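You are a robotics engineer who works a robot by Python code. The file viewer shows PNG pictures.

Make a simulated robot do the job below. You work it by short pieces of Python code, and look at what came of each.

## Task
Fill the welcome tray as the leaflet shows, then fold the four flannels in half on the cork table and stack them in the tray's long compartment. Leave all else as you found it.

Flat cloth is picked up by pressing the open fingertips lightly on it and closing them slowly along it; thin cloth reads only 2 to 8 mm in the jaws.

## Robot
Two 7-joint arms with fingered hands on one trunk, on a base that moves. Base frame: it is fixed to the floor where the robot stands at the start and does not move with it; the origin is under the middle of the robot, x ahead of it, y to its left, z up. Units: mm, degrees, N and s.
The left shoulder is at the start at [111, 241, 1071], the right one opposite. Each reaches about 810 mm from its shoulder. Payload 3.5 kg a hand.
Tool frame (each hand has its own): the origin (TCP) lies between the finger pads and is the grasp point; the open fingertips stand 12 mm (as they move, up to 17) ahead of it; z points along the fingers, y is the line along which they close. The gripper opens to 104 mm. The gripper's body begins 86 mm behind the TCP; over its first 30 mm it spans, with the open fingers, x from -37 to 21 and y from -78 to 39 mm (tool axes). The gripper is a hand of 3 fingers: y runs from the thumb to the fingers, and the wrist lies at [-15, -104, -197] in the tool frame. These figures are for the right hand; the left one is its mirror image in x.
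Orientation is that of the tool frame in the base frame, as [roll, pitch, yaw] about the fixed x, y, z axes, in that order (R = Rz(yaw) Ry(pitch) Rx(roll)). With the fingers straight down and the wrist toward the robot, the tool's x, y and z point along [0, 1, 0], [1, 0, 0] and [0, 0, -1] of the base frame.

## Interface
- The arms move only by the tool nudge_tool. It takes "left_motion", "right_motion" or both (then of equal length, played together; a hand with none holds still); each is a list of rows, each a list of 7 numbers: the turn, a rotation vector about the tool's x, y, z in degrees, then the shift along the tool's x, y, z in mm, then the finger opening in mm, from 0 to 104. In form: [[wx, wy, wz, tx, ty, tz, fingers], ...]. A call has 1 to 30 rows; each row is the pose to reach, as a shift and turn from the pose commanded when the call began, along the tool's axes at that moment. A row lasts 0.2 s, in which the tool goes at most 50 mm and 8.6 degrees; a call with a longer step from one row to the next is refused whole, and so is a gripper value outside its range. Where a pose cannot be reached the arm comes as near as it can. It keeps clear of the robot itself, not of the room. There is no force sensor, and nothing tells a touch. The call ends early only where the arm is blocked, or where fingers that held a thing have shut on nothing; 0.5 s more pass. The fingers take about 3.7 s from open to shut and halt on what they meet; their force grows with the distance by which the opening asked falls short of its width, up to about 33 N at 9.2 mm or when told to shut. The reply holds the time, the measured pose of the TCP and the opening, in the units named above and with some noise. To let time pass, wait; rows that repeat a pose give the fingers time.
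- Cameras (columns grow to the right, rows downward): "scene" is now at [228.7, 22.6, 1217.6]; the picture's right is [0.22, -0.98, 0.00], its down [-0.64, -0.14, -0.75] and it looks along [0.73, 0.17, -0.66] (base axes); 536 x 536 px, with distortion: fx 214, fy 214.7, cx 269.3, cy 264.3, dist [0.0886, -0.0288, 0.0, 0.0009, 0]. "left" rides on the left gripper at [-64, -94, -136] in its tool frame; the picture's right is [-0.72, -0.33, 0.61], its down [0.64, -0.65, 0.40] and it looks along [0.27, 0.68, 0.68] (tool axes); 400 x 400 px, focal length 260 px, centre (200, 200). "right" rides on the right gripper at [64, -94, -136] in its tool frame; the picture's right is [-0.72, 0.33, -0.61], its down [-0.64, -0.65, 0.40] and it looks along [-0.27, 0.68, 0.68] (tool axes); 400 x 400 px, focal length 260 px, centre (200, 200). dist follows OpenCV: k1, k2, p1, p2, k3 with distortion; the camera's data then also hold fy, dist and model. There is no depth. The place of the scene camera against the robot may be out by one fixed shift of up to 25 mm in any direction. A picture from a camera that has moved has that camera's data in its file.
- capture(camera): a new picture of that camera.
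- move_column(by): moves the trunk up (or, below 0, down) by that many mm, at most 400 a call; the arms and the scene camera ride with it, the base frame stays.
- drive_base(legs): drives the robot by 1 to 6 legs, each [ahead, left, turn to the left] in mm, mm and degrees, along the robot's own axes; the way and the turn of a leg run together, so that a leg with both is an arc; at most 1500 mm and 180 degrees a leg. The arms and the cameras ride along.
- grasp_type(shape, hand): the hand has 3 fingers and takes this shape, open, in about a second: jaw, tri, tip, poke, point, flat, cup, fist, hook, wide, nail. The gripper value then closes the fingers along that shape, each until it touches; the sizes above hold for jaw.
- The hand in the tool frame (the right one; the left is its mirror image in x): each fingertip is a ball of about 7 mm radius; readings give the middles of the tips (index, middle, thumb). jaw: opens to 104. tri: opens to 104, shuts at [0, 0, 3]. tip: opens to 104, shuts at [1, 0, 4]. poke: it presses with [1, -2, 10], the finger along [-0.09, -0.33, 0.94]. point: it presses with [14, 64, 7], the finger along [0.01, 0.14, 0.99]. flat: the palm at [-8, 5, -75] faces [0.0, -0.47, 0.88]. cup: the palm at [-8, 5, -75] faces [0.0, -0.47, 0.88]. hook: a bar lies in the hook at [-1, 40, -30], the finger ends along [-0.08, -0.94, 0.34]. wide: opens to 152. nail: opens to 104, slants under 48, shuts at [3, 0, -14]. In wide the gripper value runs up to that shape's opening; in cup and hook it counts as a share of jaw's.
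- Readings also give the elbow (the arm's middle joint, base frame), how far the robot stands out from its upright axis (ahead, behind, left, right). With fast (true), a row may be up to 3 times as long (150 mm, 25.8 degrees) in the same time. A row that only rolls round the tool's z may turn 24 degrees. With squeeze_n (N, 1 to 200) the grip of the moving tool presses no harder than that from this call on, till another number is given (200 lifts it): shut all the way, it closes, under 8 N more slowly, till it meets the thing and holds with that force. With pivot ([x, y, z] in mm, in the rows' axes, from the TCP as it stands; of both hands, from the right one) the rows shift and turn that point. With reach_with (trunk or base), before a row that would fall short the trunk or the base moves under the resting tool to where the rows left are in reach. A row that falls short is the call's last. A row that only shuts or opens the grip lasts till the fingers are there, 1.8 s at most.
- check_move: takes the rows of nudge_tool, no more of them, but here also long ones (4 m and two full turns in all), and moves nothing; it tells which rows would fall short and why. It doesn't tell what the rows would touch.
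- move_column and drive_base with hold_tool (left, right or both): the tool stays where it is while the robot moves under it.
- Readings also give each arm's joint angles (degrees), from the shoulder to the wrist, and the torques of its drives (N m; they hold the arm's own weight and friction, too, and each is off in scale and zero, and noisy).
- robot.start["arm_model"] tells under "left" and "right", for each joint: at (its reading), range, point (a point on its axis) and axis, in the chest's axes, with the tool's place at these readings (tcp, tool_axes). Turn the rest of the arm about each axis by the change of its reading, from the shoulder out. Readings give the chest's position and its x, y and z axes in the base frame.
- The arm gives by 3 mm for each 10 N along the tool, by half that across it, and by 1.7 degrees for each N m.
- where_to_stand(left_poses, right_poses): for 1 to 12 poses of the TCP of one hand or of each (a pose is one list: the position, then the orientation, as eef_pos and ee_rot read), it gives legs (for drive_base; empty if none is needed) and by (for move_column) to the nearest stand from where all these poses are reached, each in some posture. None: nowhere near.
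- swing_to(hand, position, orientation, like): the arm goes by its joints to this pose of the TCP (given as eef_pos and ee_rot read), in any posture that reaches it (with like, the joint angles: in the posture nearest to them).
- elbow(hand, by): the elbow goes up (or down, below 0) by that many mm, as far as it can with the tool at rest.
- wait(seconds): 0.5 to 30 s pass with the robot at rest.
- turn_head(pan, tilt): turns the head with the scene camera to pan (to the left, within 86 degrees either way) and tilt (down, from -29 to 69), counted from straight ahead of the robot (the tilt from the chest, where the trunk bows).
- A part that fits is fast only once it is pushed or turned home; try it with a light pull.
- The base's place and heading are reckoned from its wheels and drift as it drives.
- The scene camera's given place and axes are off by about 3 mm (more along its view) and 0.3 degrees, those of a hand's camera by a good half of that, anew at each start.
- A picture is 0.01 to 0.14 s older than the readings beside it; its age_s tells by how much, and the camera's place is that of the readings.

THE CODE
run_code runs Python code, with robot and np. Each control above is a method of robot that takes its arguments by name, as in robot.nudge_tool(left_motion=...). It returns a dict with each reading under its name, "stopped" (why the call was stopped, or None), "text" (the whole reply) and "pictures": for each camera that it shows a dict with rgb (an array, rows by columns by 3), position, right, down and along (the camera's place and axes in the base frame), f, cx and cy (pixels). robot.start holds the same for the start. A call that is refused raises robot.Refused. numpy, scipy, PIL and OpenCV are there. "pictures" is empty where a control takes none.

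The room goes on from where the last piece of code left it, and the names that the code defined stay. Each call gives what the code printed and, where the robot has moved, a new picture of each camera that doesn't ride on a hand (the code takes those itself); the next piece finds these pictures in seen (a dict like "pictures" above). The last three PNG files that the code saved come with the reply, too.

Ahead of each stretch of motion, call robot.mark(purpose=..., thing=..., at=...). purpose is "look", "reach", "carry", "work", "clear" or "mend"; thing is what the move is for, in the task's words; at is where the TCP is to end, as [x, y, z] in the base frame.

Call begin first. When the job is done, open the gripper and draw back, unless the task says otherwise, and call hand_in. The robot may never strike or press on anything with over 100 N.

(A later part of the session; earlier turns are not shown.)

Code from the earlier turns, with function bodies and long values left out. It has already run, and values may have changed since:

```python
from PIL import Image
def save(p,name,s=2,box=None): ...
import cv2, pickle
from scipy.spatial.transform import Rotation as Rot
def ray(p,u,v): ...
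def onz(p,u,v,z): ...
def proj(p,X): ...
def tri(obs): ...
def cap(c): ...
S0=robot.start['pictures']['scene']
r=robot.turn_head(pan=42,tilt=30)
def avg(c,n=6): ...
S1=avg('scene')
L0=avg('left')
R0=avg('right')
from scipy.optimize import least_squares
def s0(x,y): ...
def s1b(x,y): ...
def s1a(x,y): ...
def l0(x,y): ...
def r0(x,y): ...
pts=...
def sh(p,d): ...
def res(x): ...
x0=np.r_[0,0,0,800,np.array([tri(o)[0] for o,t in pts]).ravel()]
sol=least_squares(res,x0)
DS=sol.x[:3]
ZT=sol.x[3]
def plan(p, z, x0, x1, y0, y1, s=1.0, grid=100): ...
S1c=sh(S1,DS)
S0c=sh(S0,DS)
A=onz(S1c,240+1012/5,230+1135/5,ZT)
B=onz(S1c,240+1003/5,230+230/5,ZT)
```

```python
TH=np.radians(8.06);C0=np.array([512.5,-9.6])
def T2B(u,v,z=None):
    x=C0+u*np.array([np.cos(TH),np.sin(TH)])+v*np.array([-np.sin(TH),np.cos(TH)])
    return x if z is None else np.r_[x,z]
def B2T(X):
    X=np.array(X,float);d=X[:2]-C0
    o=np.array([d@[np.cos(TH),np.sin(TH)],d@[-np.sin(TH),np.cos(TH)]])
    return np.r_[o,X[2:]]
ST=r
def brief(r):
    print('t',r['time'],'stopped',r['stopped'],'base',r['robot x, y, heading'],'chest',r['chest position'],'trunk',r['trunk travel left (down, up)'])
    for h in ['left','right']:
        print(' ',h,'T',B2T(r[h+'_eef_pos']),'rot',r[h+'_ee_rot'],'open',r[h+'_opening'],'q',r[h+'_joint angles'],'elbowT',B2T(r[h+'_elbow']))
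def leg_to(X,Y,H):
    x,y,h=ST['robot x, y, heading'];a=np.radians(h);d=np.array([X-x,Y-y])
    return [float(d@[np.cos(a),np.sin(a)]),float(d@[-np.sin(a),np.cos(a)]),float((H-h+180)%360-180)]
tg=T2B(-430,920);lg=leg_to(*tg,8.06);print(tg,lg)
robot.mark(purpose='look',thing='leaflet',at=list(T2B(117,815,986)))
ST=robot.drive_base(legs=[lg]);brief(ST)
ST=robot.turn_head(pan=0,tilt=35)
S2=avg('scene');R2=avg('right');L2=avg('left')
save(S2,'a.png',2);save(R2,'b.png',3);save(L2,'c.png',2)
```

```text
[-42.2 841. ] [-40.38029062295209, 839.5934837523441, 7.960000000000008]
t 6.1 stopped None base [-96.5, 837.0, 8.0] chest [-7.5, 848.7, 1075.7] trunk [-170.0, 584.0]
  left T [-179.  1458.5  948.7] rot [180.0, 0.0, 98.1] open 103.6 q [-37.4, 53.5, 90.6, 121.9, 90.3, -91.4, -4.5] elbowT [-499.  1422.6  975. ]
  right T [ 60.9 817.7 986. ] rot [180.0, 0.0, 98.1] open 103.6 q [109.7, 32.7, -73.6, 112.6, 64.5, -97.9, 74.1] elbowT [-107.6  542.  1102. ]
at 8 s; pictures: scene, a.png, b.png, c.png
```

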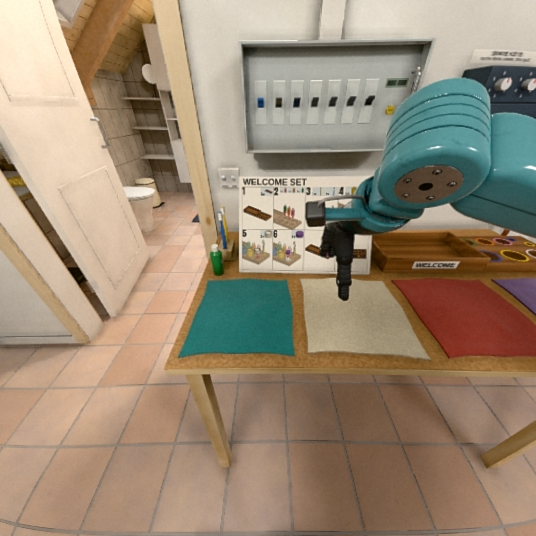

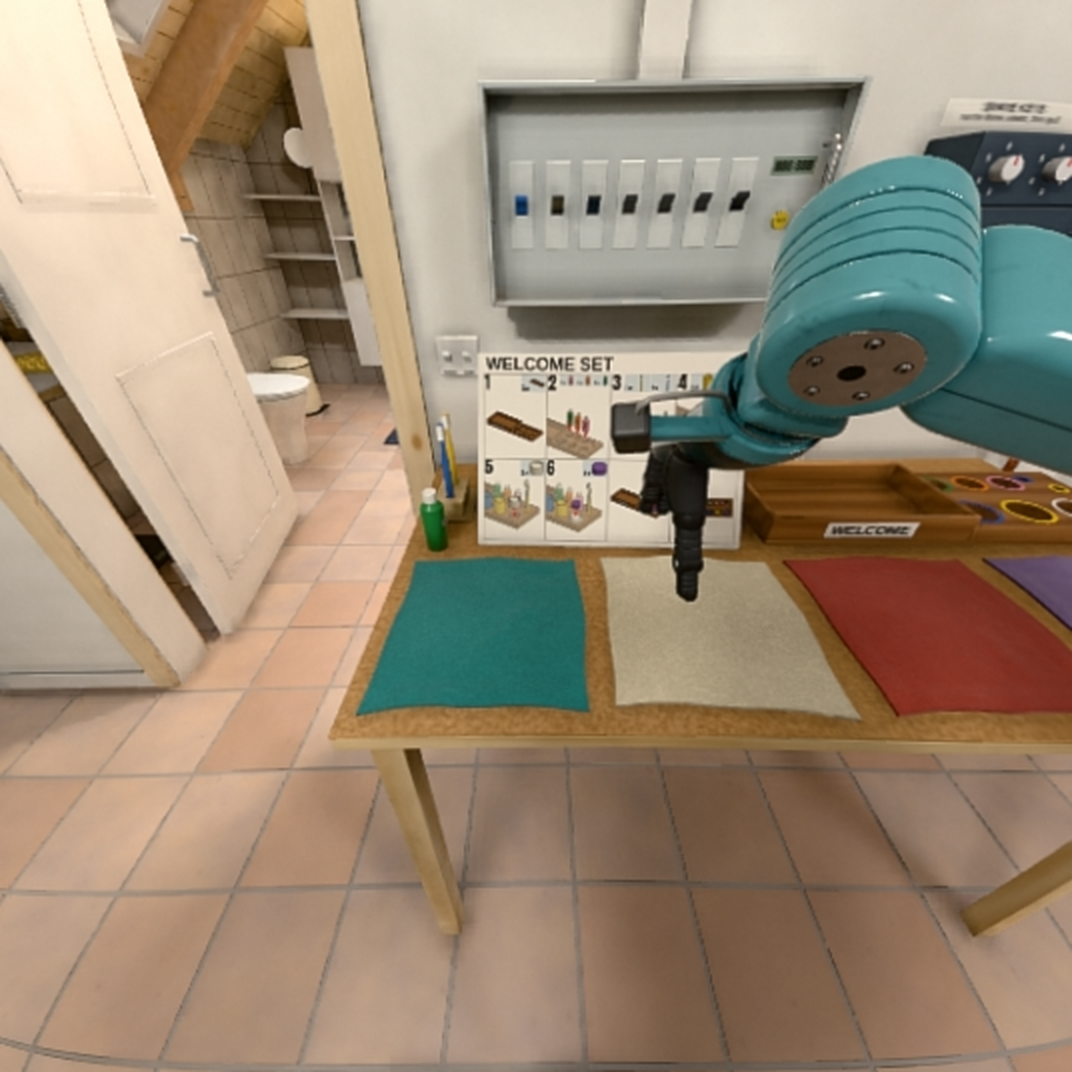

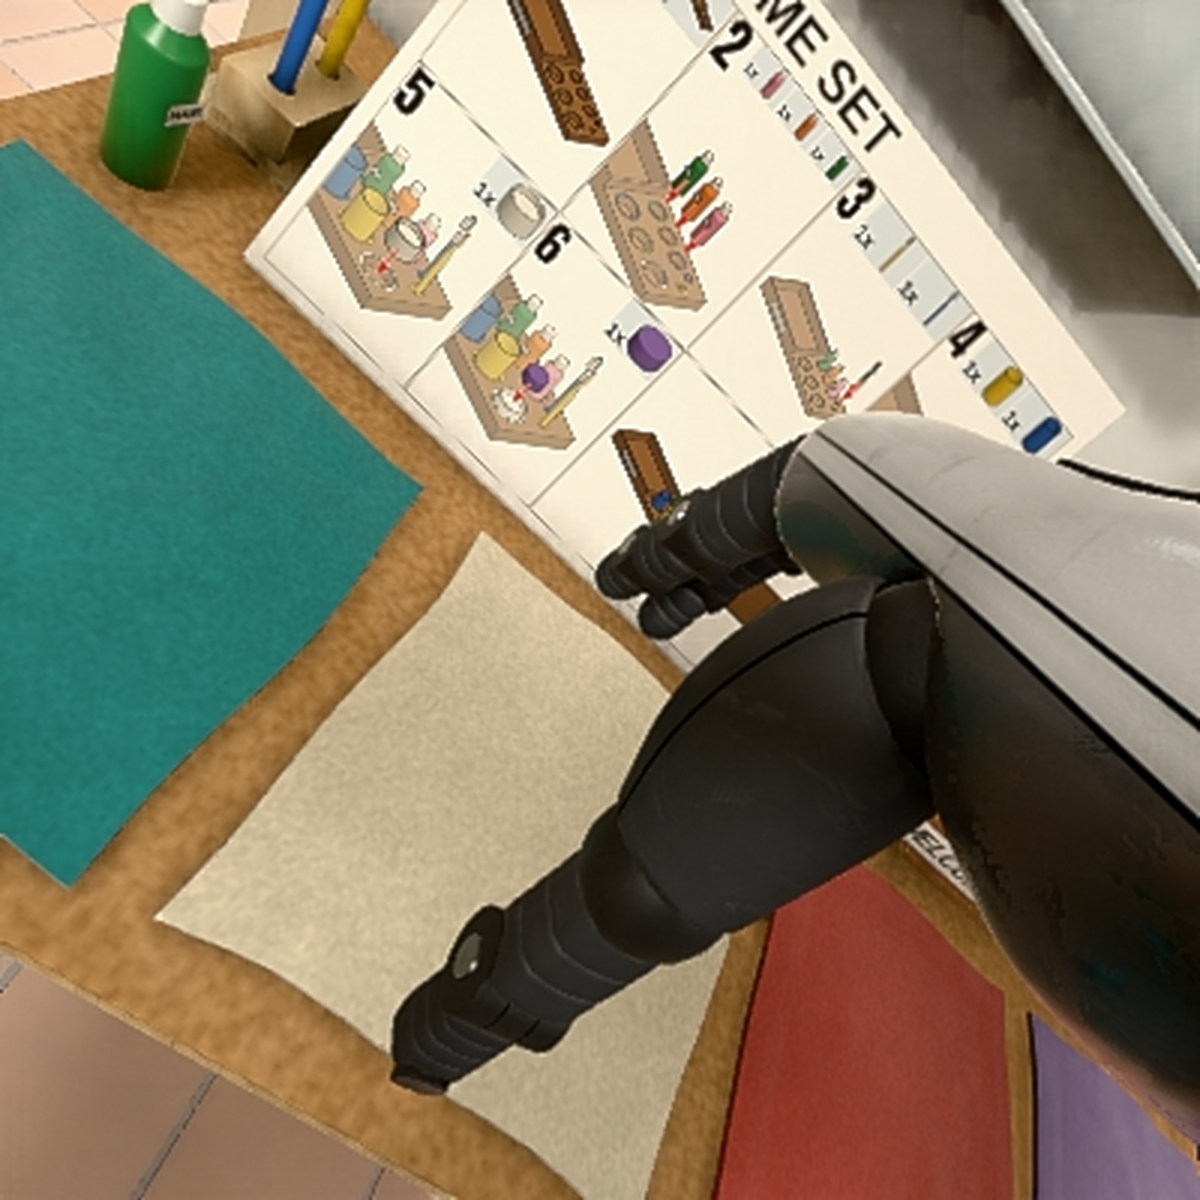

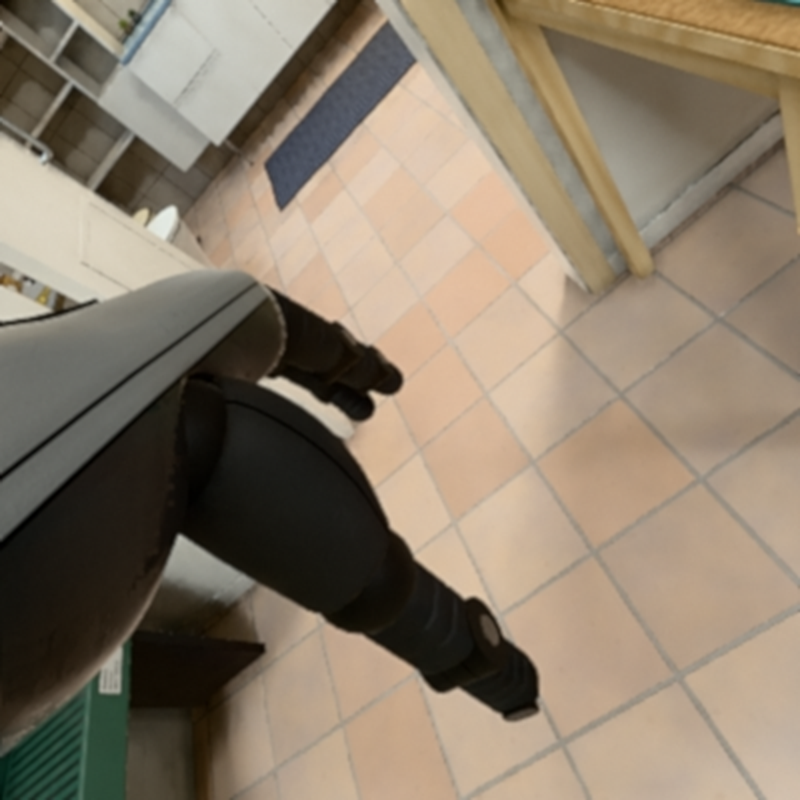

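```python
S2c=sh(S2,DS)
for n,a,b in [('BL',(477,546),(243,259)),('tealTL',(416,561),(20,139)),('tealTR',(574,560),(423,490)),('tealBR',(589,712),(69,887)),('creamTL',(600,558),(482,532)),('creamBL',(616,705),(153,917)),('redTR',(957,559),(1005,993)),('purTL',(984,558),(1030,1013))]:
    X,e=tri([(S2c,a[0]/2,a[1]/2),(R2,b[0]/3,b[1]/3)]);print(n,B2T(X),e,B2T(onz(S2c,a[0]/2,a[1]/2,ZT)),B2T(onz(R2,b[0]/3,b[1]/3,ZT)))
X,e=tri([(S1c,150+374/7,165+105/7),(S2c,479/2,353/2)]);print('TL',B2T(X),e)
X,e=tri([(S1c,150+868/7,165+182/7),(L0,129/3,146/3),(R2,1127/3,410/3)]);print('TR',B2T(X),e)
print('BR',B2T(onz(S2c,739/2,548/2,ZT)),B2T(onz(S1c,150+722/7,165+699/7,ZT)))
def rect(p,O,ex,ey,w,h,s):
    xs=(np.arange(int(w*s))+.5)/s;ys=(np.arange(int(h*s))+.5)/s
    Xg,Yg=np.meshgrid(xs,ys);P=O+Xg[...,None]*ex+Yg[...,None]*ey
    uv=(proj(p,P.reshape(-1,3))-.5).reshape(P.shape[0],P.shape[1],2).astype(np.float32)
    return cv2.remap(np.ascontiguousarray(p['rgb']),uv[...,0],uv[...,1],cv2.INTER_LANCZOS4)
BL=onz(R2,243/3,259/3,ZT)
TL=T2B(B2T(X)[0],B2T(BL)[1],X[2])
ey=BL-TL;hh=np.linalg.norm(ey);ey/=hh;ex=np.array([np.sin(TH),-np.cos(TH),0]);print(hh,ey)
Image.fromarray(rect(R2,TL-10*ex-10*ey,ex,ey,450,hh+20,3.2)).save('a.png')
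Image.fromarray(rect(S0c,TL-10*ex-10*ey,ex,ey,450,hh+20,3.2)).save('b.png')
Image.fromarray(rect(L0,TL-10*ex-10*ey,ex,ey,450,hh+20,3.2)).save('c.png')
```

```text
BL [ 335.1 1035.5  770.3] [0.4, 0.4] [ 312.7 1031.7  787.8] [ 316.3 1027.5  787.8]
tealTL [ 271.9 1120.2  790.5] [0.2, 0.2] [ 274.9 1121.3  787.8] [ 274.6 1122.4  787.8]
tealTR [270.8 876.1 792.4] [0.6, 0.6] [276.8 876.  787.8] [274.7 875.6 787.8]
tealBR [ 26.9 877.6 782.9] [0.3, 0.3] [ 23.7 877.9 787.8] [ 26.1 878.  787.8]
creamTL [276.1 835.8 792.3] [0.2, 0.2] [281.8 835.  787.8] [280.3 835.  787.8]
creamBL [ 31.  848.9 789.5] [0.5, 0.5] [ 32.  848.1 787.8] [ 31.4 849.3 787.8]
redTR [271.5 321.3 795.9] [1.1, 1.1] [282.9 307.8 787.8] [277.8 309.5 787.8]
purTL [280.4 274.3 789.4] [2.3, 2.3] [285.5 267.9 787.8] [279.3 276.  787.8]
TL [ 473.6 1025.  1045.1] [0.2, 0.2]
TR [ 457.8  603.  1046.4] [3.2, 5.1, 2.7]
BR [308.1 611.9 787.8] [304.  604.2 787.8]
294.801908608084 [-0.5 -0.1 -0.9]
at 8 s; pictures: a.png, b.png, c.png
```

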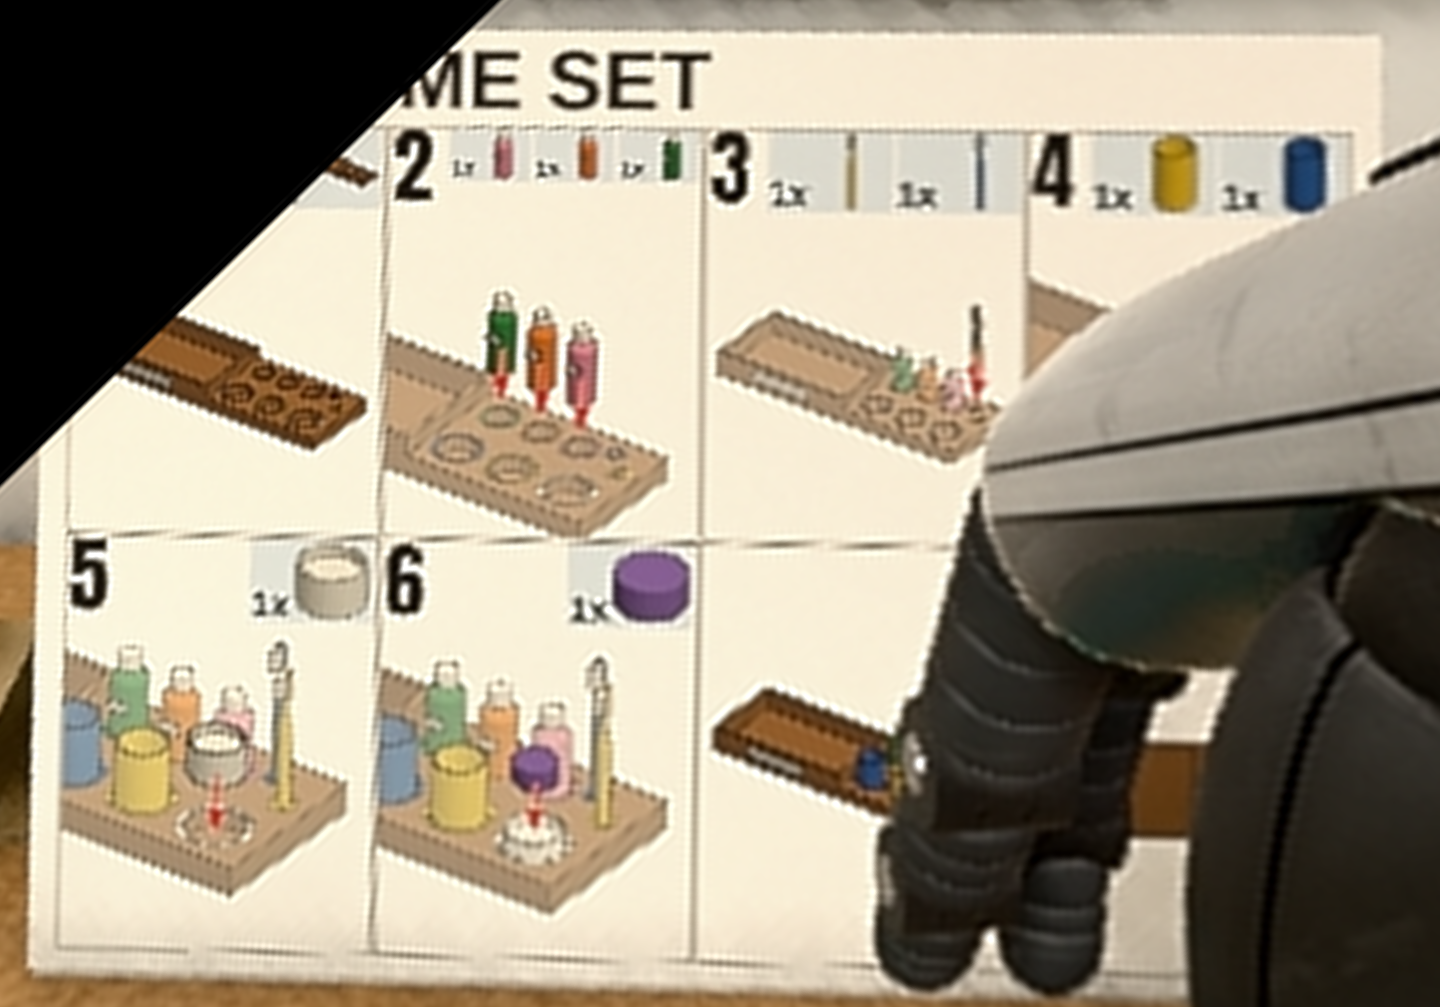

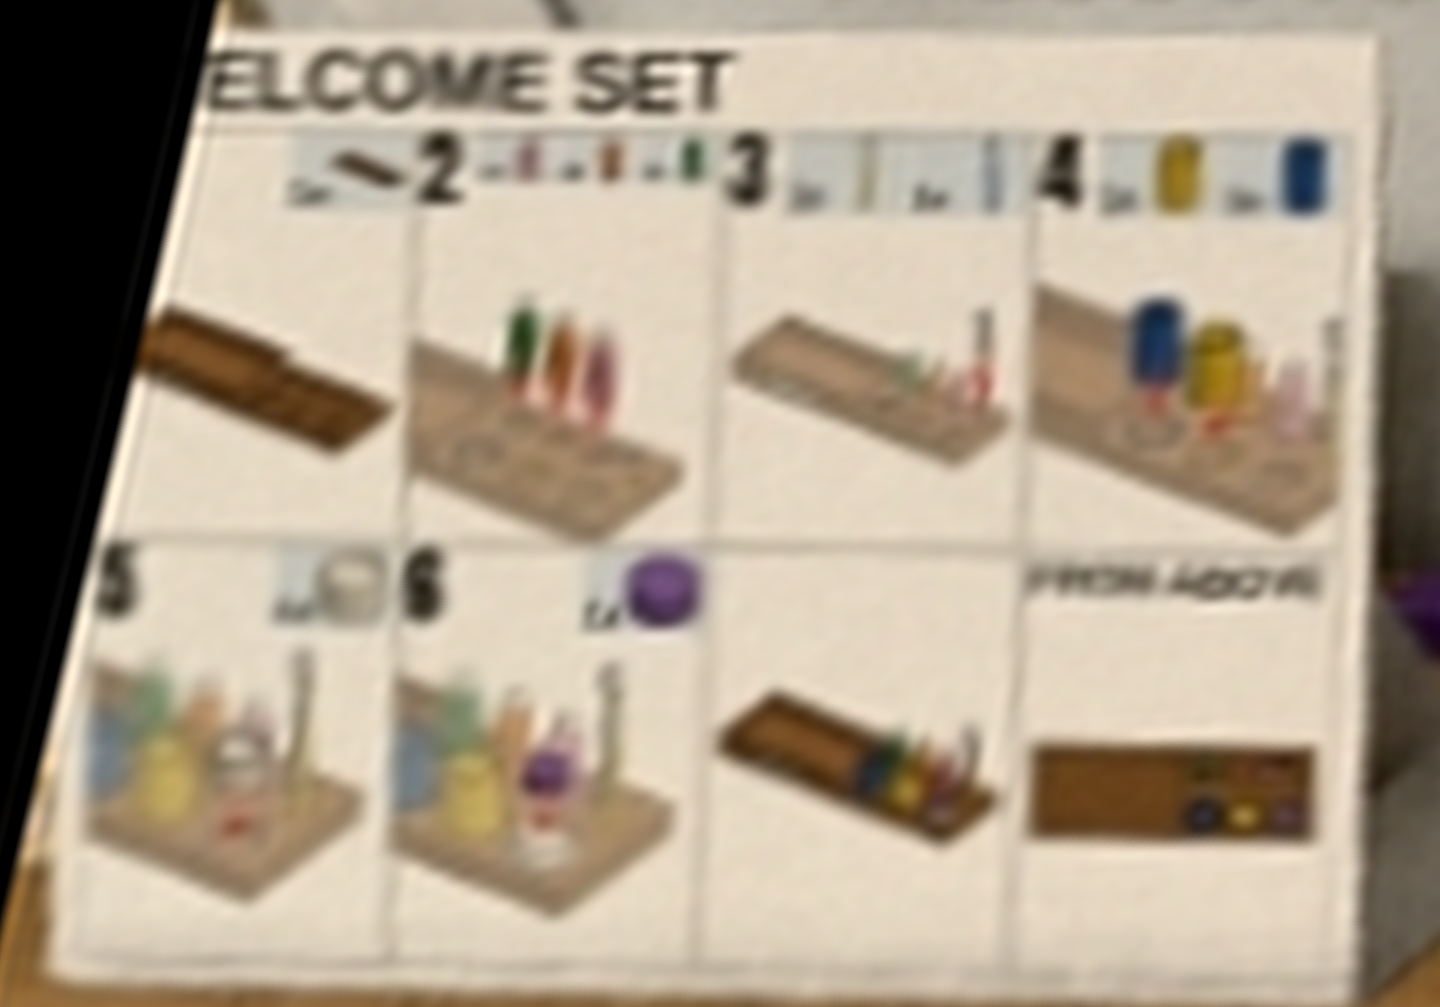

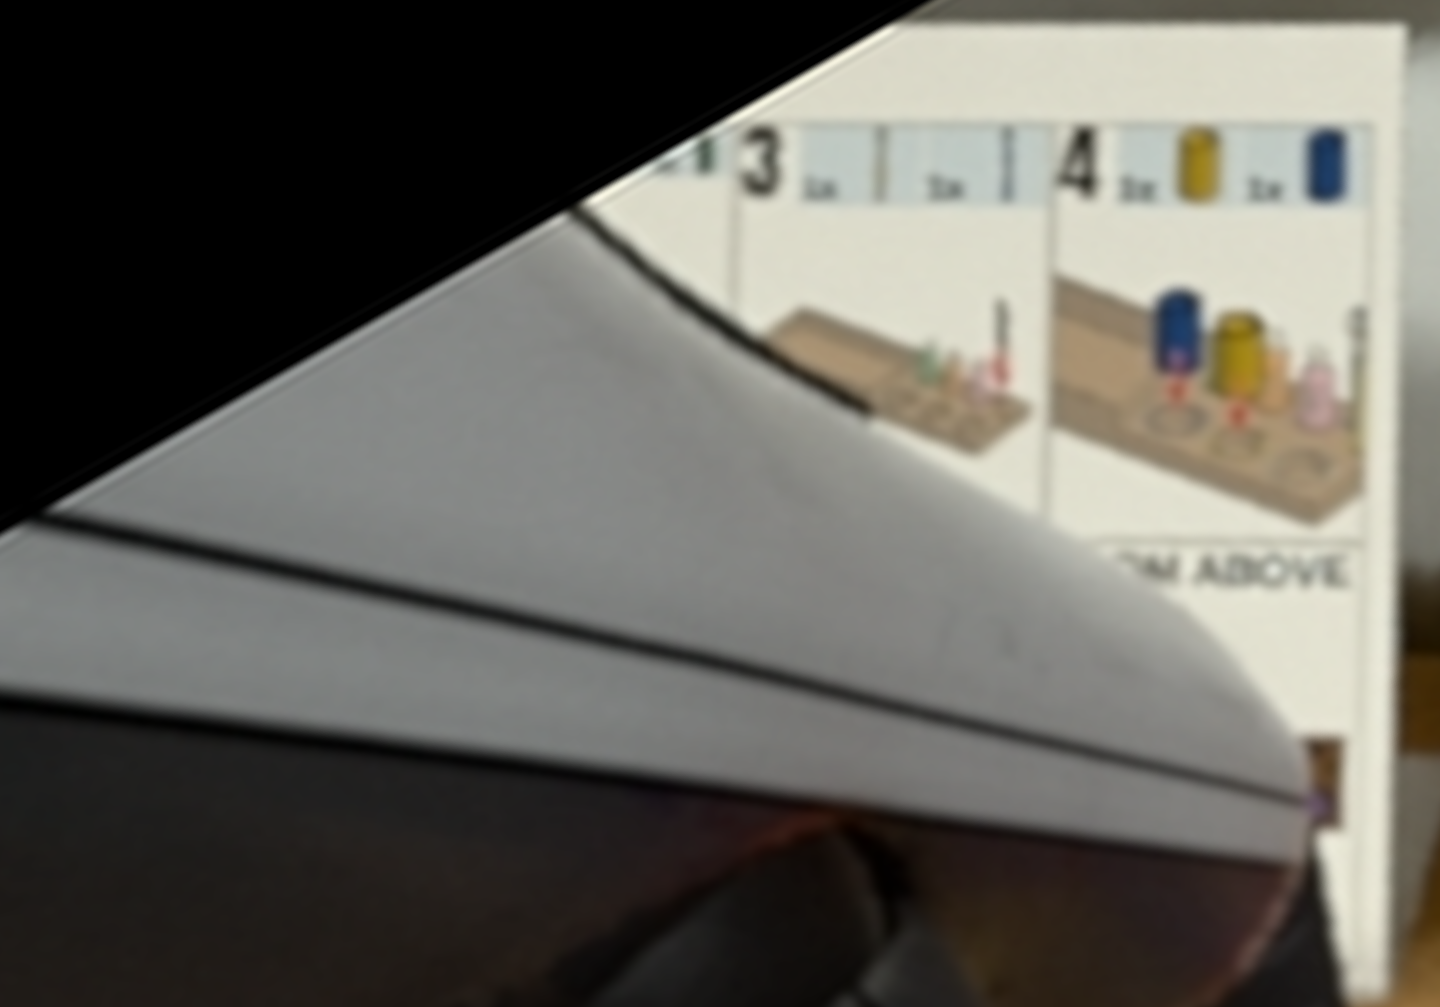

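```python
def show(n,obs):
    X,e=tri(obs);print(n,B2T(X),e);return B2T(X)
show('fuse fBL',[(S2c,493/2,303/2),(S1c,426/2,331/2)])
show('fuse fTL',[(S2c,480/2,82/2),(S1c,410/2,205/2)])
show('fuse fTR',[(S2c,868/2,77/2),(S1c,617/2,183/2)])
show('key fTL',[(S2c,955/2,131/2),(S1c,724/2,213/2)])
show('socket',[(S2c,476/2,336/2),(S1c,150+512/7,165+78/7)])
show('green top',[(S2c,429/2,490/2),(S1c,150+170/7,165+372/7)])
show('blue tb top',[(S2c,438/2,425/2),(S1c,150+275/7,165+245/7)])
show('yel tb top',[(S2c,444/2,415/2),(S1c,150+328/7,165+232/7)])
def onu(p,a,b,u):
    o,d=ray(p,a,b);oT=B2T(o);dT=B2T(o+d)-oT;return oT+dT*(u-oT[0])/dT[0]
for n,(a,b) in dict(fuseBR=(609,349),fuseTRback=(644,192),keyBL=(692,386),keyBR=(841,400),keyTR=(914,197)).items():
    print(n,[onu(S1c,a/2,b/2,u) for u in (520,550,630)])
for n,(a,b) in dict(soap=(805,515),orange=(888,535),blue=(982,535)).items(): print(n,B2T(onz(S1c,150+a/7,165+b/7,ZT)))
print('soap',B2T(onz(S0c,530/4,110+366/4,ZT)),'blue',B2T(onz(L0,400/3,325/3,ZT)))
print('gray plate corner',B2T(onz(L0,413/3,362/3,ZT)),B2T(onz(S1c,150+875/7,165+575/7,ZT)))
print('table LB',B2T(onz(S2c,332/2,738/2,ZT)),B2T(onz(S2c,470/2,464/2,ZT)))
save(S2,'a.png',10,(195,160,265,290))
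save(R2,'b.png',8,(20,0,150,100))
```

```text
fuse fBL [ 527.  1003.4 1105.5] [0.5, 0.5]
fuse fTL [ 528.9 1003.8 1340. ] [0.3, 0.3]
fuse fTR [ 532.4  528.5 1341.1] [0.3, 0.3]
key fTL [ 576.7  365.3 1295.8] [0.0, 0.0]
socket [ 631.2 1048.5 1040.5] [2.4, 2.4]
green top [ 322.3 1097.   884.6] [1.7, 1.7]
blue tb top [ 422.1 1093.2  949.9] [1.1, 1.1]
yel tb top [ 468.4 1091.8  950. ] [1.8, 1.8]
fuseBR [array([ 520. ,  511.8, 1104.1]), array([ 550. ,  526. , 1099.7]), array([ 630. ,  563.7, 1087.9])]
fuseTRback [array([ 520. ,  475.7, 1324.5]), array([ 550. ,  488.5, 1328.4]), array([ 630. ,  522.6, 1338.7])]
keyBL [array([ 520. ,  348.5, 1055.5]), array([ 550. ,  356.5, 1049.2]), array([ 630. ,  377.9, 1032.6])]
keyBR [array([ 520. ,  133.8, 1056.6]), array([ 550. ,  133.8, 1050.4]), array([ 630. ,  133.7, 1033.8])]
keyTR [array([ 520. ,  135.4, 1290.2]), array([ 550. ,  135.4, 1292.8]), array([ 630. ,  135.5, 1299.6])]
soap [548.9 716.4 787.8]
orange [552.5 647.2 787.8]
blue [589.4 591.9 787.8]
soap [548.1 720.3 787.8] blue [574.1 584.9 787.8]
gray plate corner [491.3 597.1 787.8] [492.3 619.7 787.8]
table LB [  -1.1 1138.   787.8] [ 607.  1081.2  787.8]
at 8 s; pictures: a.png, b.png
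```

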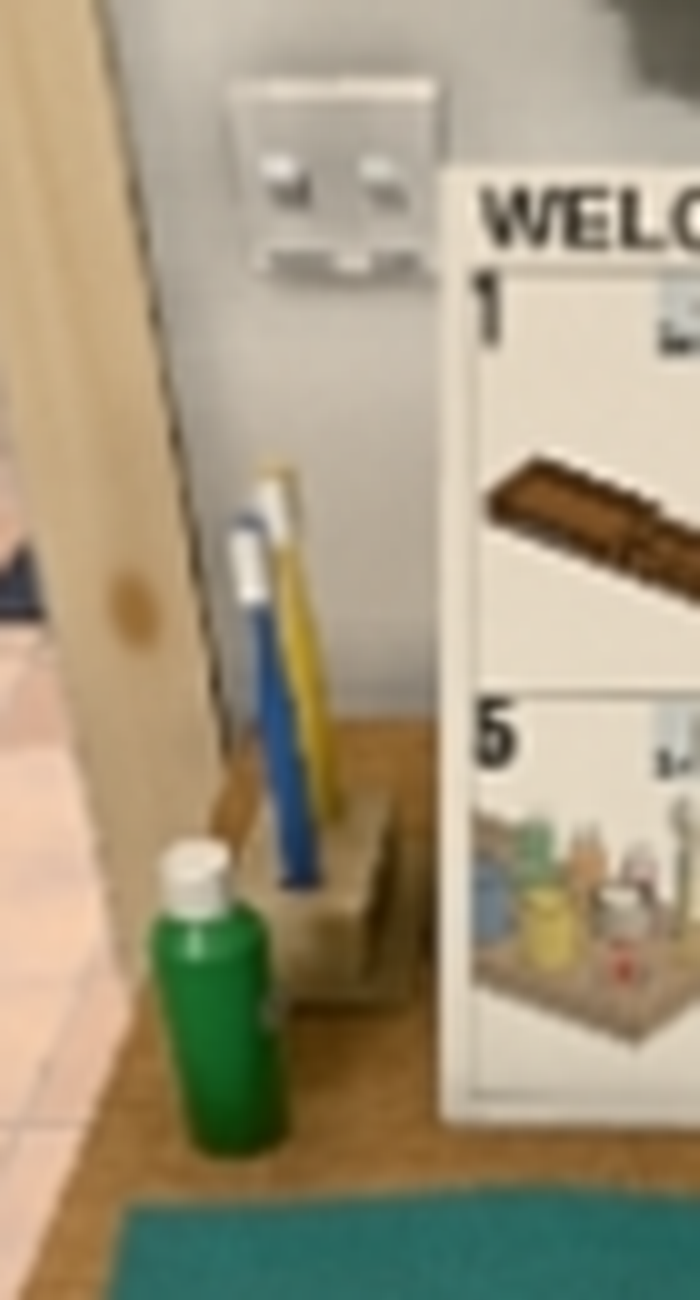

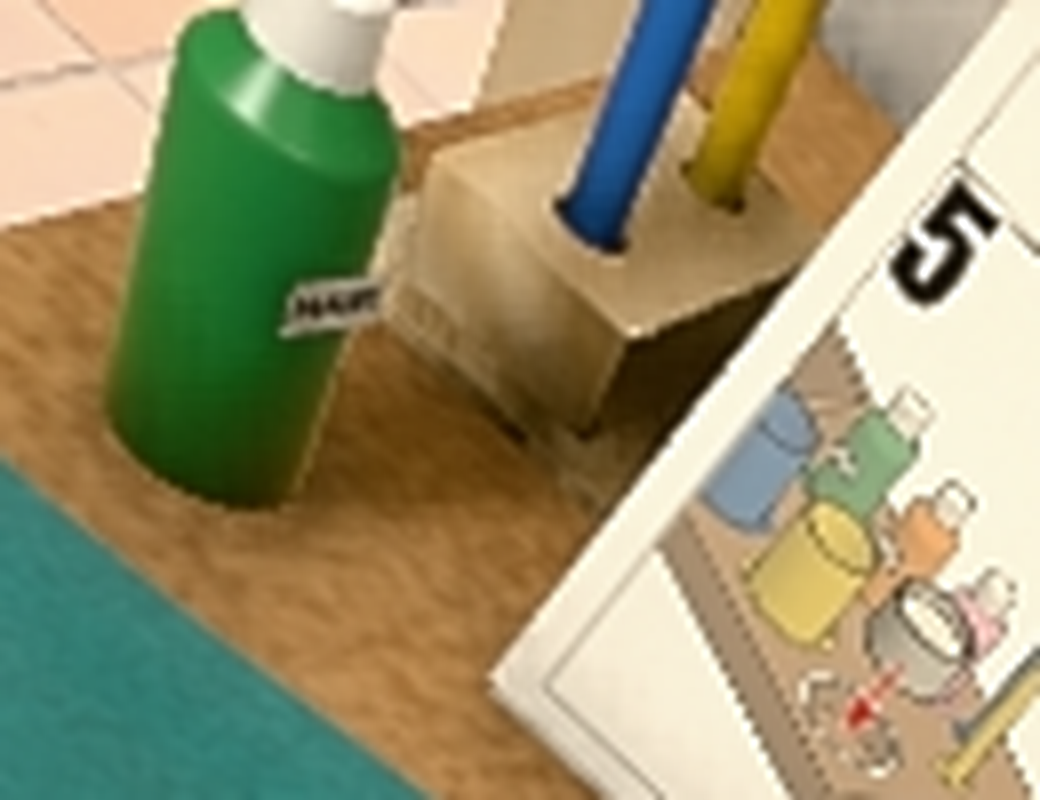

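```python
AM=robot.start['arm_model']
def rv(a,deg): return Rot.from_rotvec(np.array(a,float)/np.linalg.norm(a)*np.radians(deg)).as_matrix()
AMn={h:dict(at=np.array(AM[h]['at']),P=np.array(AM[h]['point']),A=np.array(AM[h]['axis'])/np.linalg.norm(AM[h]['axis'],axis=1)[:,None],tcp=np.array(AM[h]['tcp']),R=Rot.from_matrix(np.array(AM[h]['tool_axes']).T).as_matrix(),rng=np.array(AM[h]['range'])) for h in AM}
def rod(a,t):
    K=np.array([[0,-a[2],a[1]],[a[2],0,-a[0]],[-a[1],a[0],0]]);return np.eye(3)+np.sin(t)*K+(1-np.cos(t))*K@K
def fk(h,q):
    m=AMn[h];R=np.eye(3);t=np.zeros(3);Ps=[];As=[]
    for i in range(7):
        Ps.append(R@m['P'][i]+t);As.append(R@m['A'][i])
        Ri=rod(m['A'][i],np.radians(q[i]-m['at'][i]));ti=m['P'][i]-Ri@m['P'][i]
        t=R@ti+t;R=R@Ri
    return R@m['tcp']+t,R@m['R'],np.array(Ps),np.array(As)
def chest(r): return np.array(r['chest position']),np.array(r['chest axes']).T
def Reul(e): return Rot.from_euler('xyz',e,degrees=True).as_matrix()
def eul(R): return [float(a) for a in Rot.from_matrix(R).as_euler('xyz',degrees=True)]
def pose(h,r=None):
    r=r or ST;return np.array(r[h+'_eef_pos'],float),Reul(r[h+'_ee_rot'])
def handspheres(h,op):
    g=op/2+7
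    S=[]
    def seg(a,b,r0,r1,n):
        for t in np.linspace(0,1,n): S.append(np.r_[np.array(a)*(1-t)+np.array(b)*t,r0*(1-t)+r1*t])
    k=op/104
    for x in (6,-11):
        mid=[x*1.2-1,32+26*k,-35-3*k]
        seg([x,g,4],mid,8,11,5);seg(mid,[x*1.3-2,28,-80],11,13,5)
    mid=[-2,-30-22*k,-42]
    seg([0,-g,3],mid,8,12,5);seg(mid,[-6,-42,-90],13,23,5)
    seg([-8,12,-95],[-12,-62,-140],27,36,5)
    seg([-15,-70,-155],[-15,-104,-197],42,52,3)
    S.append([64,-98,-146,27]);S.append([35,-92,-160,22])
    S=np.array(S,float)
    if h=='left':S[:,0]*=-1
    return S
def armspheres(h,q,cp,cR,op):
    p,R,Ps,As=fk(h,q);S=handspheres(h,op)
    out=[np.c_[(cR@(R@S[:,:3].T+p[:,None])).T+cp,S[:,3]]]
    for a,b,r in ((Ps[5],Ps[3],52),(Ps[3],Ps[1],58)):
        t=np.linspace(0,1,7)[:,None];out.append(np.c_[(cR@(a*(1-t)+b*t).T).T+cp,np.full(7,r)])
    return np.vstack(out)
def overlay(p,S,s=2,box=None):
    im=cv2.resize(np.ascontiguousarray(p['rgb']),None,fx=s,fy=s,interpolation=cv2.INTER_CUBIC)
    for c in S:
        o=np.array(p['position']);d=c[:3]-o
        if d@np.array(p['along'])<30 or np.linalg.norm(d)<c[3]*1.1: continue
        D=np.linalg.norm(d);d/=D;e1=np.cross(d,[0.3,0.2,1]);e1/=np.linalg.norm(e1);e2=np.cross(d,e1)
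        a=np.linspace(0,2*np.pi,24)[:,None];an=np.arcsin(c[3]/D)
        uv=proj(p,o+100*(d*np.cos(an)+np.sin(an)*(e1*np.cos(a)+e2*np.sin(a))))*s
        if np.abs(uv).max()<5000: cv2.polylines(im,[uv.astype(np.int32)],True,(255,255,0),1)
    return im
cp,cR=chest(ST)
p,R,Ps,As=fk('right',ST['right_joint angles']);print(cR@p+cp,ST['right_eef_pos'])
Image.fromarray(overlay(S2c,armspheres('right',ST['right_joint angles'],cp,cR,104))[100:700,500:]).resize((1144,1200)).save('a.png')
cp0,cR0=chest(robot.start)
Image.fromarray(overlay(S0c,armspheres('right',robot.start['right_joint angles'],cp0,cR0,104),3)[150:950,1050:]).resize((837,1200)).save('b.png')
Image.fromarray(overlay(S1c,armspheres('left',robot.start['left_joint angles'],cp0,cR0,104),3)[450:1000,:600]).resize((1200,1100)).save('c.png')
print([onz(S0c,265,523,z) for z in (100,200,300,400)])
```

```text
[458.1 808.8 986.1] [458.1, 808.7, 986.0]
[array([235.3,  47.3, 100. ]), array([235.2,  46. , 200. ]), array([235.1,  44.6, 300. ]), array([235. ,  43.2, 400. ])]
at 8 s; pictures: a.png, b.png, c.png
```

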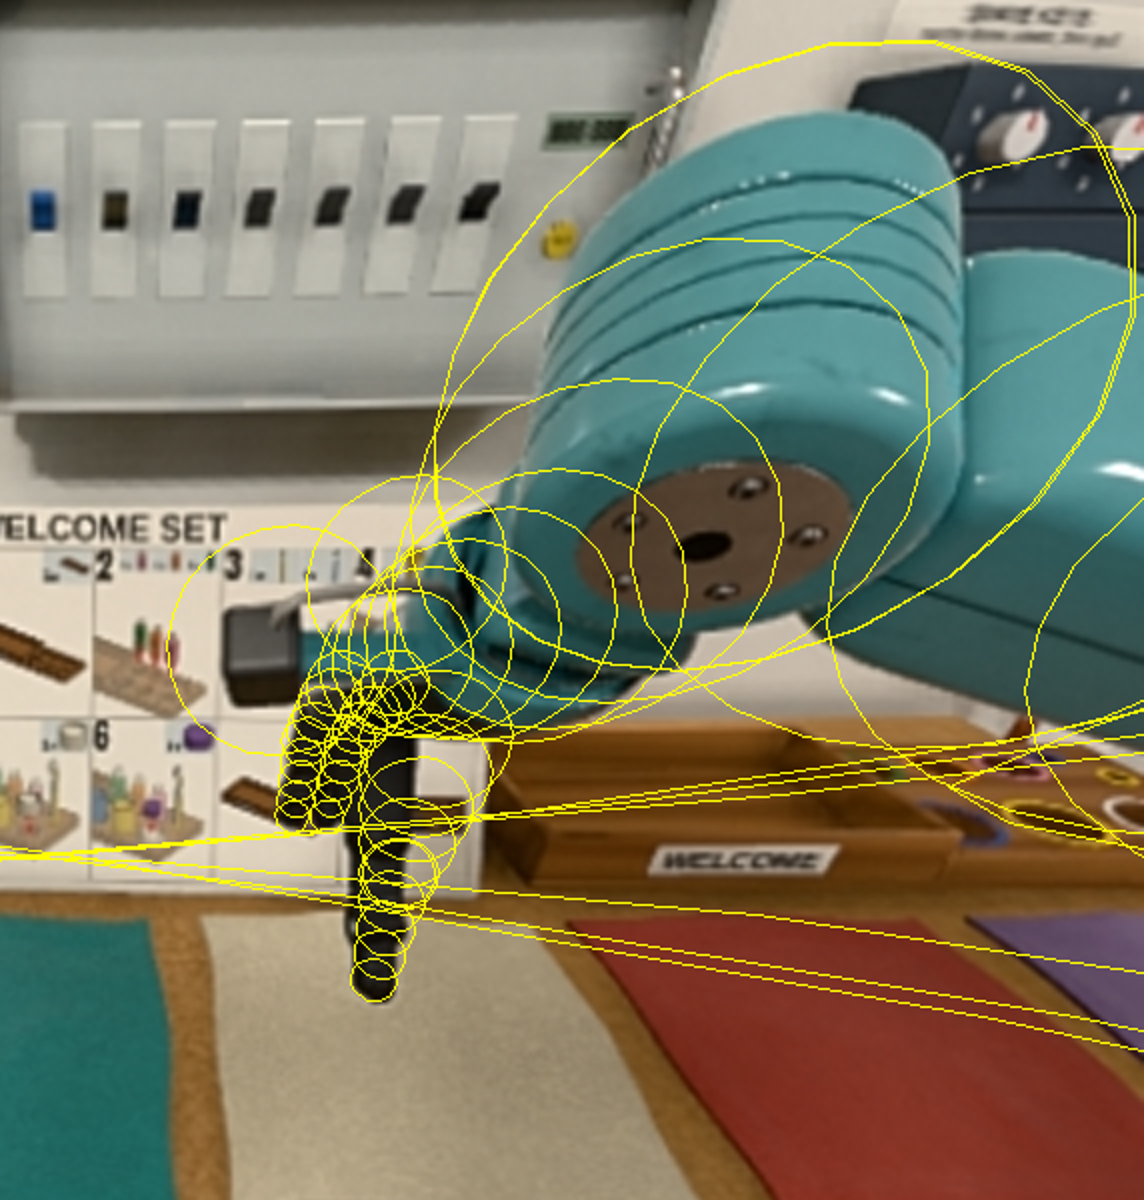

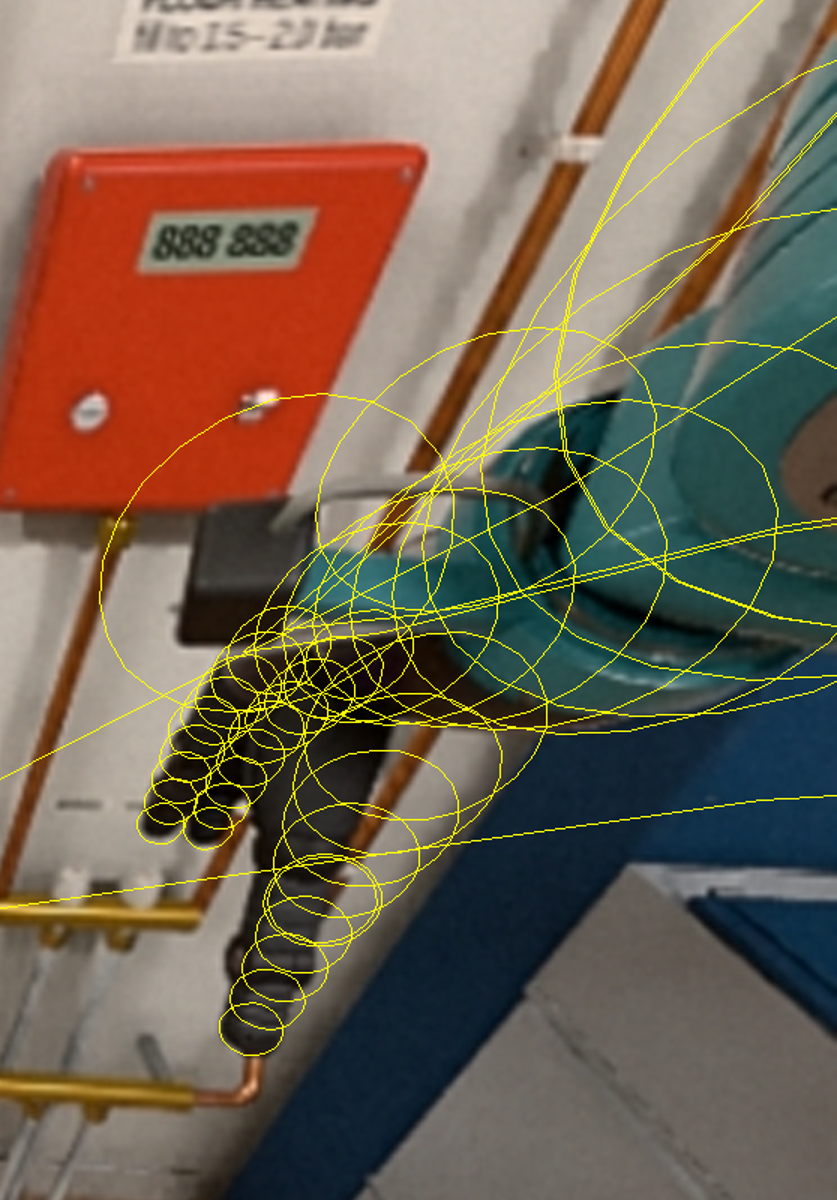

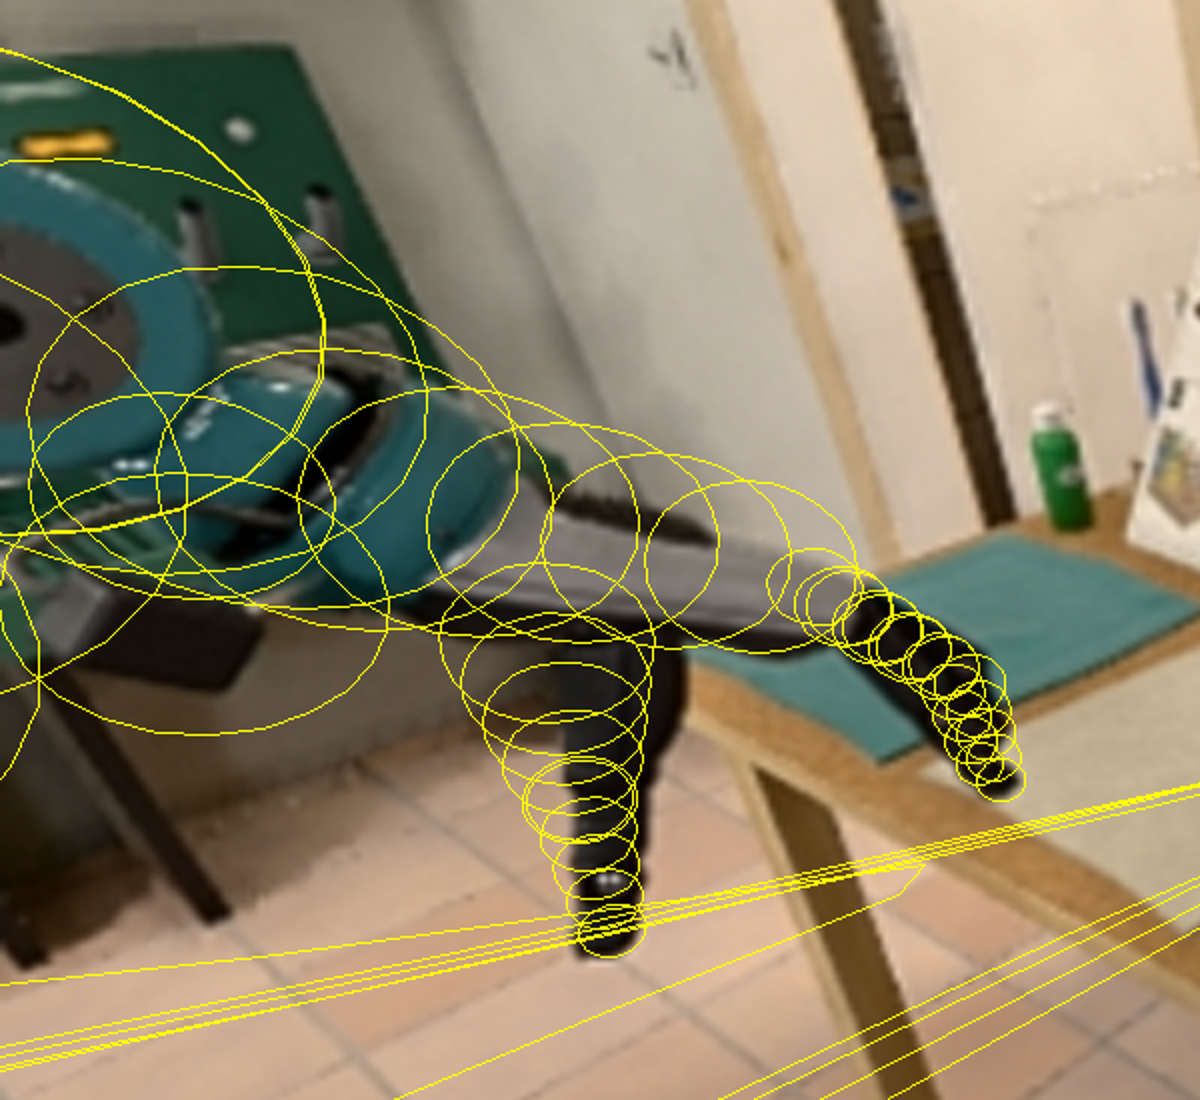

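```python
def RTB(): return rv([0,0,1],np.degrees(TH))
def RT(psi=0,tilt=0,pitch=0):
    # T-frame orientation: heading psi of tool y; tilt about tool y (>0: fingers lean to the left of the heading); pitch about tool x (>0: fingers lean ahead)
    R0=np.array([[0,1,0],[1,0,0],[0,0,-1.]]).T
    return rv([0,0,1],psi)@rv([0,1,0],-pitch)@rv([1,0,0],tilt)@R0
def ik(h,p,R,q0,it=60):
    m=AMn[h];q=np.array(q0,float);mid=m['rng'].mean(1);hw=(m['rng'][:,1]-m['rng'][:,0])/2
    for k in range(it):
        pc,Rc,Ps,As=fk(h,q)
        e=np.r_[p-pc,Rot.from_matrix(R@Rc.T).as_rotvec()*250]
        if np.abs(e).max()<.3 and k>6: break
        J=np.vstack([np.cross(As,pc-Ps).T,As.T*250])
        w=np.ones(7)
        for tr in range(3):
            Jw=J*w;Jp=Jw.T@np.linalg.inv(Jw@Jw.T+np.eye(6)*200)
            x=(q-mid)/hw;g=-0.25*x**7*w*(k<it-15)
            dq=np.degrees(Jp@e+(np.eye(7)-Jp@Jw)@g)*w
            bad=((q+dq>m['rng'][:,1])|(q+dq<m['rng'][:,0]))&(np.abs(x)>.97)&(w>0)
            if not bad.any():break
            w[bad]=0
        dq*=min(1,15/max(1e-9,np.abs(dq).max()))
        q=np.clip(q+dq,m['rng'][:,0],m['rng'][:,1])
    pc,Rc,_,_=fk(h,q)
    return q,np.linalg.norm(p-pc)+np.linalg.norm(Rot.from_matrix(R@Rc.T).as_rotvec())*250
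def margin(h,q): m=AMn[h];return np.minimum(q-m['rng'][:,0],m['rng'][:,1]-q).min()
BOX={'table':([0,0,740],[615,1140,788]),'wall':([633,-800,0],[800,1170,2200]),'frame':([605,1145,0],[800,1250,2200]),
 'fuse':([526,522,1103],[640,1006,1342]),'fusehandle':([490,535,1150],[530,580,1290]),'key':([572,130,1040],[640,370,1300]),'keyhandle':([535,145,1055],[575,185,1190]),
 'switch':([620,1045,960],[640,1130,1045]),'pipe':([590,-40,700],[640,10,2000]),'trayblock':([315,0,788],[490,275,816]),'traylong':([315,275,788],[490,585,845]),'plate':([305,600,788],[495,1030,793])}
def sdbox(P,lo,hi):
    c=(np.array(lo)+hi)/2;e=(np.array(hi)-lo)/2;d=np.abs(P-c)-e
    return np.linalg.norm(np.maximum(d,0),axis=1)+np.minimum(d.max(1),0)
LA=np.array([310,0,788.]);LD=np.array([155,0,258.]);LL=np.linalg.norm(LD);LD/=LL;LN=np.array([LD[2],0,-LD[0]])
CYL={}
def clear(S,skip=()):
    P=S[:,:3];out={}
    for n,(lo,hi) in BOX.items():
        if n not in skip: d=sdbox(P,lo,hi)-S[:,3];out[n]=(d.min(),int(d.argmin()))
    if 'leaflet' not in skip:
        Q=np.c_[(P-LA)@LD,P[:,1],(P-LA)@LN];d=sdbox(Q,[0,602,-3],[LL,1030,6])-S[:,3];out['leaflet']=(d.min(),int(d.argmin()))
    for n,(u,v,rr,z1) in CYL.items():
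        if n in skip: continue
        a=np.hypot(P[:,0]-u,P[:,1]-v)-rr;b=P[:,2]-z1
        d=np.hypot(np.maximum(a,0),np.maximum(b,0))+np.minimum(np.maximum(a,b),0)-S[:,3];out[n]=(d.min(),int(d.argmin()))
    return out
def worst(c,n=3): return [(k,round(float(v[0])),v[1]) for k,v in sorted(c.items(),key=lambda kv:kv[1][0])[:n]]
def chestT(u,v,hd,z=1076,x=92,pit=14.8):
    Rz=rv([0,0,1],hd);return np.array([u,v,0])+Rz@[x,0,z],Rz@rv([0,1,0],pit)
def tryT(h,stand,pT,RTm,op=60,q0=None,skip=(),n=2):
    cp,cR=stand
    q,e=ik(h,cR.T@(np.array(pT)-cp),cR.T@RTm,ST[h+'_joint angles'] if q0 is None else q0,100)
    return q,round(e,1),round(margin(h,q)),worst(clear(armspheres(h,q,cp,cR,op),skip),n)
QL=np.array([60,40,60,90,-50,-70,-60.]);QR=np.array([60,40,-60,90,50,-70,60.])
for z in (1076,1200,1300):
  for q0 in (None,QL):
    print(z,'grasp',tryT('left',chestT(-280,923,0,z),[322,1097,860],RT(10),q0=q0))
    print(z,'place',tryT('left',chestT(-240,200,0,z),[456,223,868],RT(-74),q0=q0))
```

```text
1076 grasp (array([-53.1, 144.8,  58.8, 107.1,  62.4, -63.4,  91.7]), np.float64(0.6), 2, [('leaflet', 58, 6), ('table', 60, 10)])
1076 place (array([-66. , 145.8,  73.3,  83.7, 118.8, -34.9, -36. ]), np.float64(139.3), 0, [('traylong', 20, 20), ('trayblock', 60, 20)])
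1076 grasp (array([  50.8,  -16.8,    0.3,  107. ,  -23.6, -105. ,    1. ]), np.float64(0.5), 6, [('table', 8, 47), ('leaflet', 58, 6)])
1076 place (array([ 94.6, -14.4,  17.6,  20.7,  13.6, -84. , -65.4]), np.float64(0.6), 9, [('traylong', 18, 20), ('trayblock', 40, 0)])
1200 grasp (array([-63.6, 147. ,  48.6, 104.2,  45.1, -52.4, 105.6]), np.float64(25.6), 0, [('table', 69, 10), ('leaflet', 70, 0)])
1200 place (array([-66. , 145.7,  57.2,  88.1, 126.7, -18.8, -44.6]), np.float64(178.4), 0, [('traylong', 59, 20), ('trayblock', 98, 0)])
1200 grasp (array([ 36.4, -12.3,  -2. , 100.7, -18.5, -85.9,   8.1]), np.float64(0.5), 11, [('leaflet', 58, 6), ('table', 60, 0)])
1200 place (array([ 82.4, -10.3,  -5.8,  19.5,  35.3, -70.7, -68.8]), np.float64(15.2), 13, [('traylong', 18, 20), ('trayblock', 42, 0)])
1300 grasp (array([-66. , 147. ,  37.1, 102.1,  31.5, -40.1, 119.2]), np.float64(93.8), 0, [('leaflet', 100, 0), ('table', 107, 10)])
1300 place (array([-66. , 147. ,  49.5,  86.4, 142.8, -17.3, -60.4]), np.float64(216.6), 0, [('traylong', 121, 20), ('fusehandle', 149, 40)])
1300 grasp (array([ 30.6, -12.2,   0.4,  87.9, -18.7, -67.2,  10.6]), np.float64(0.5), 11, [('leaflet', 58, 6), ('table', 60, 0)])
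1300 place (array([ 71.1, -11.8,   3.1,  23. ,  26.4, -63.1, -75.3]), np.float64(48.8), 11, [('traylong', 26, 20), ('trayblock', 52, 0)])
at 8 s; pictures: none, as the robot has not moved
```

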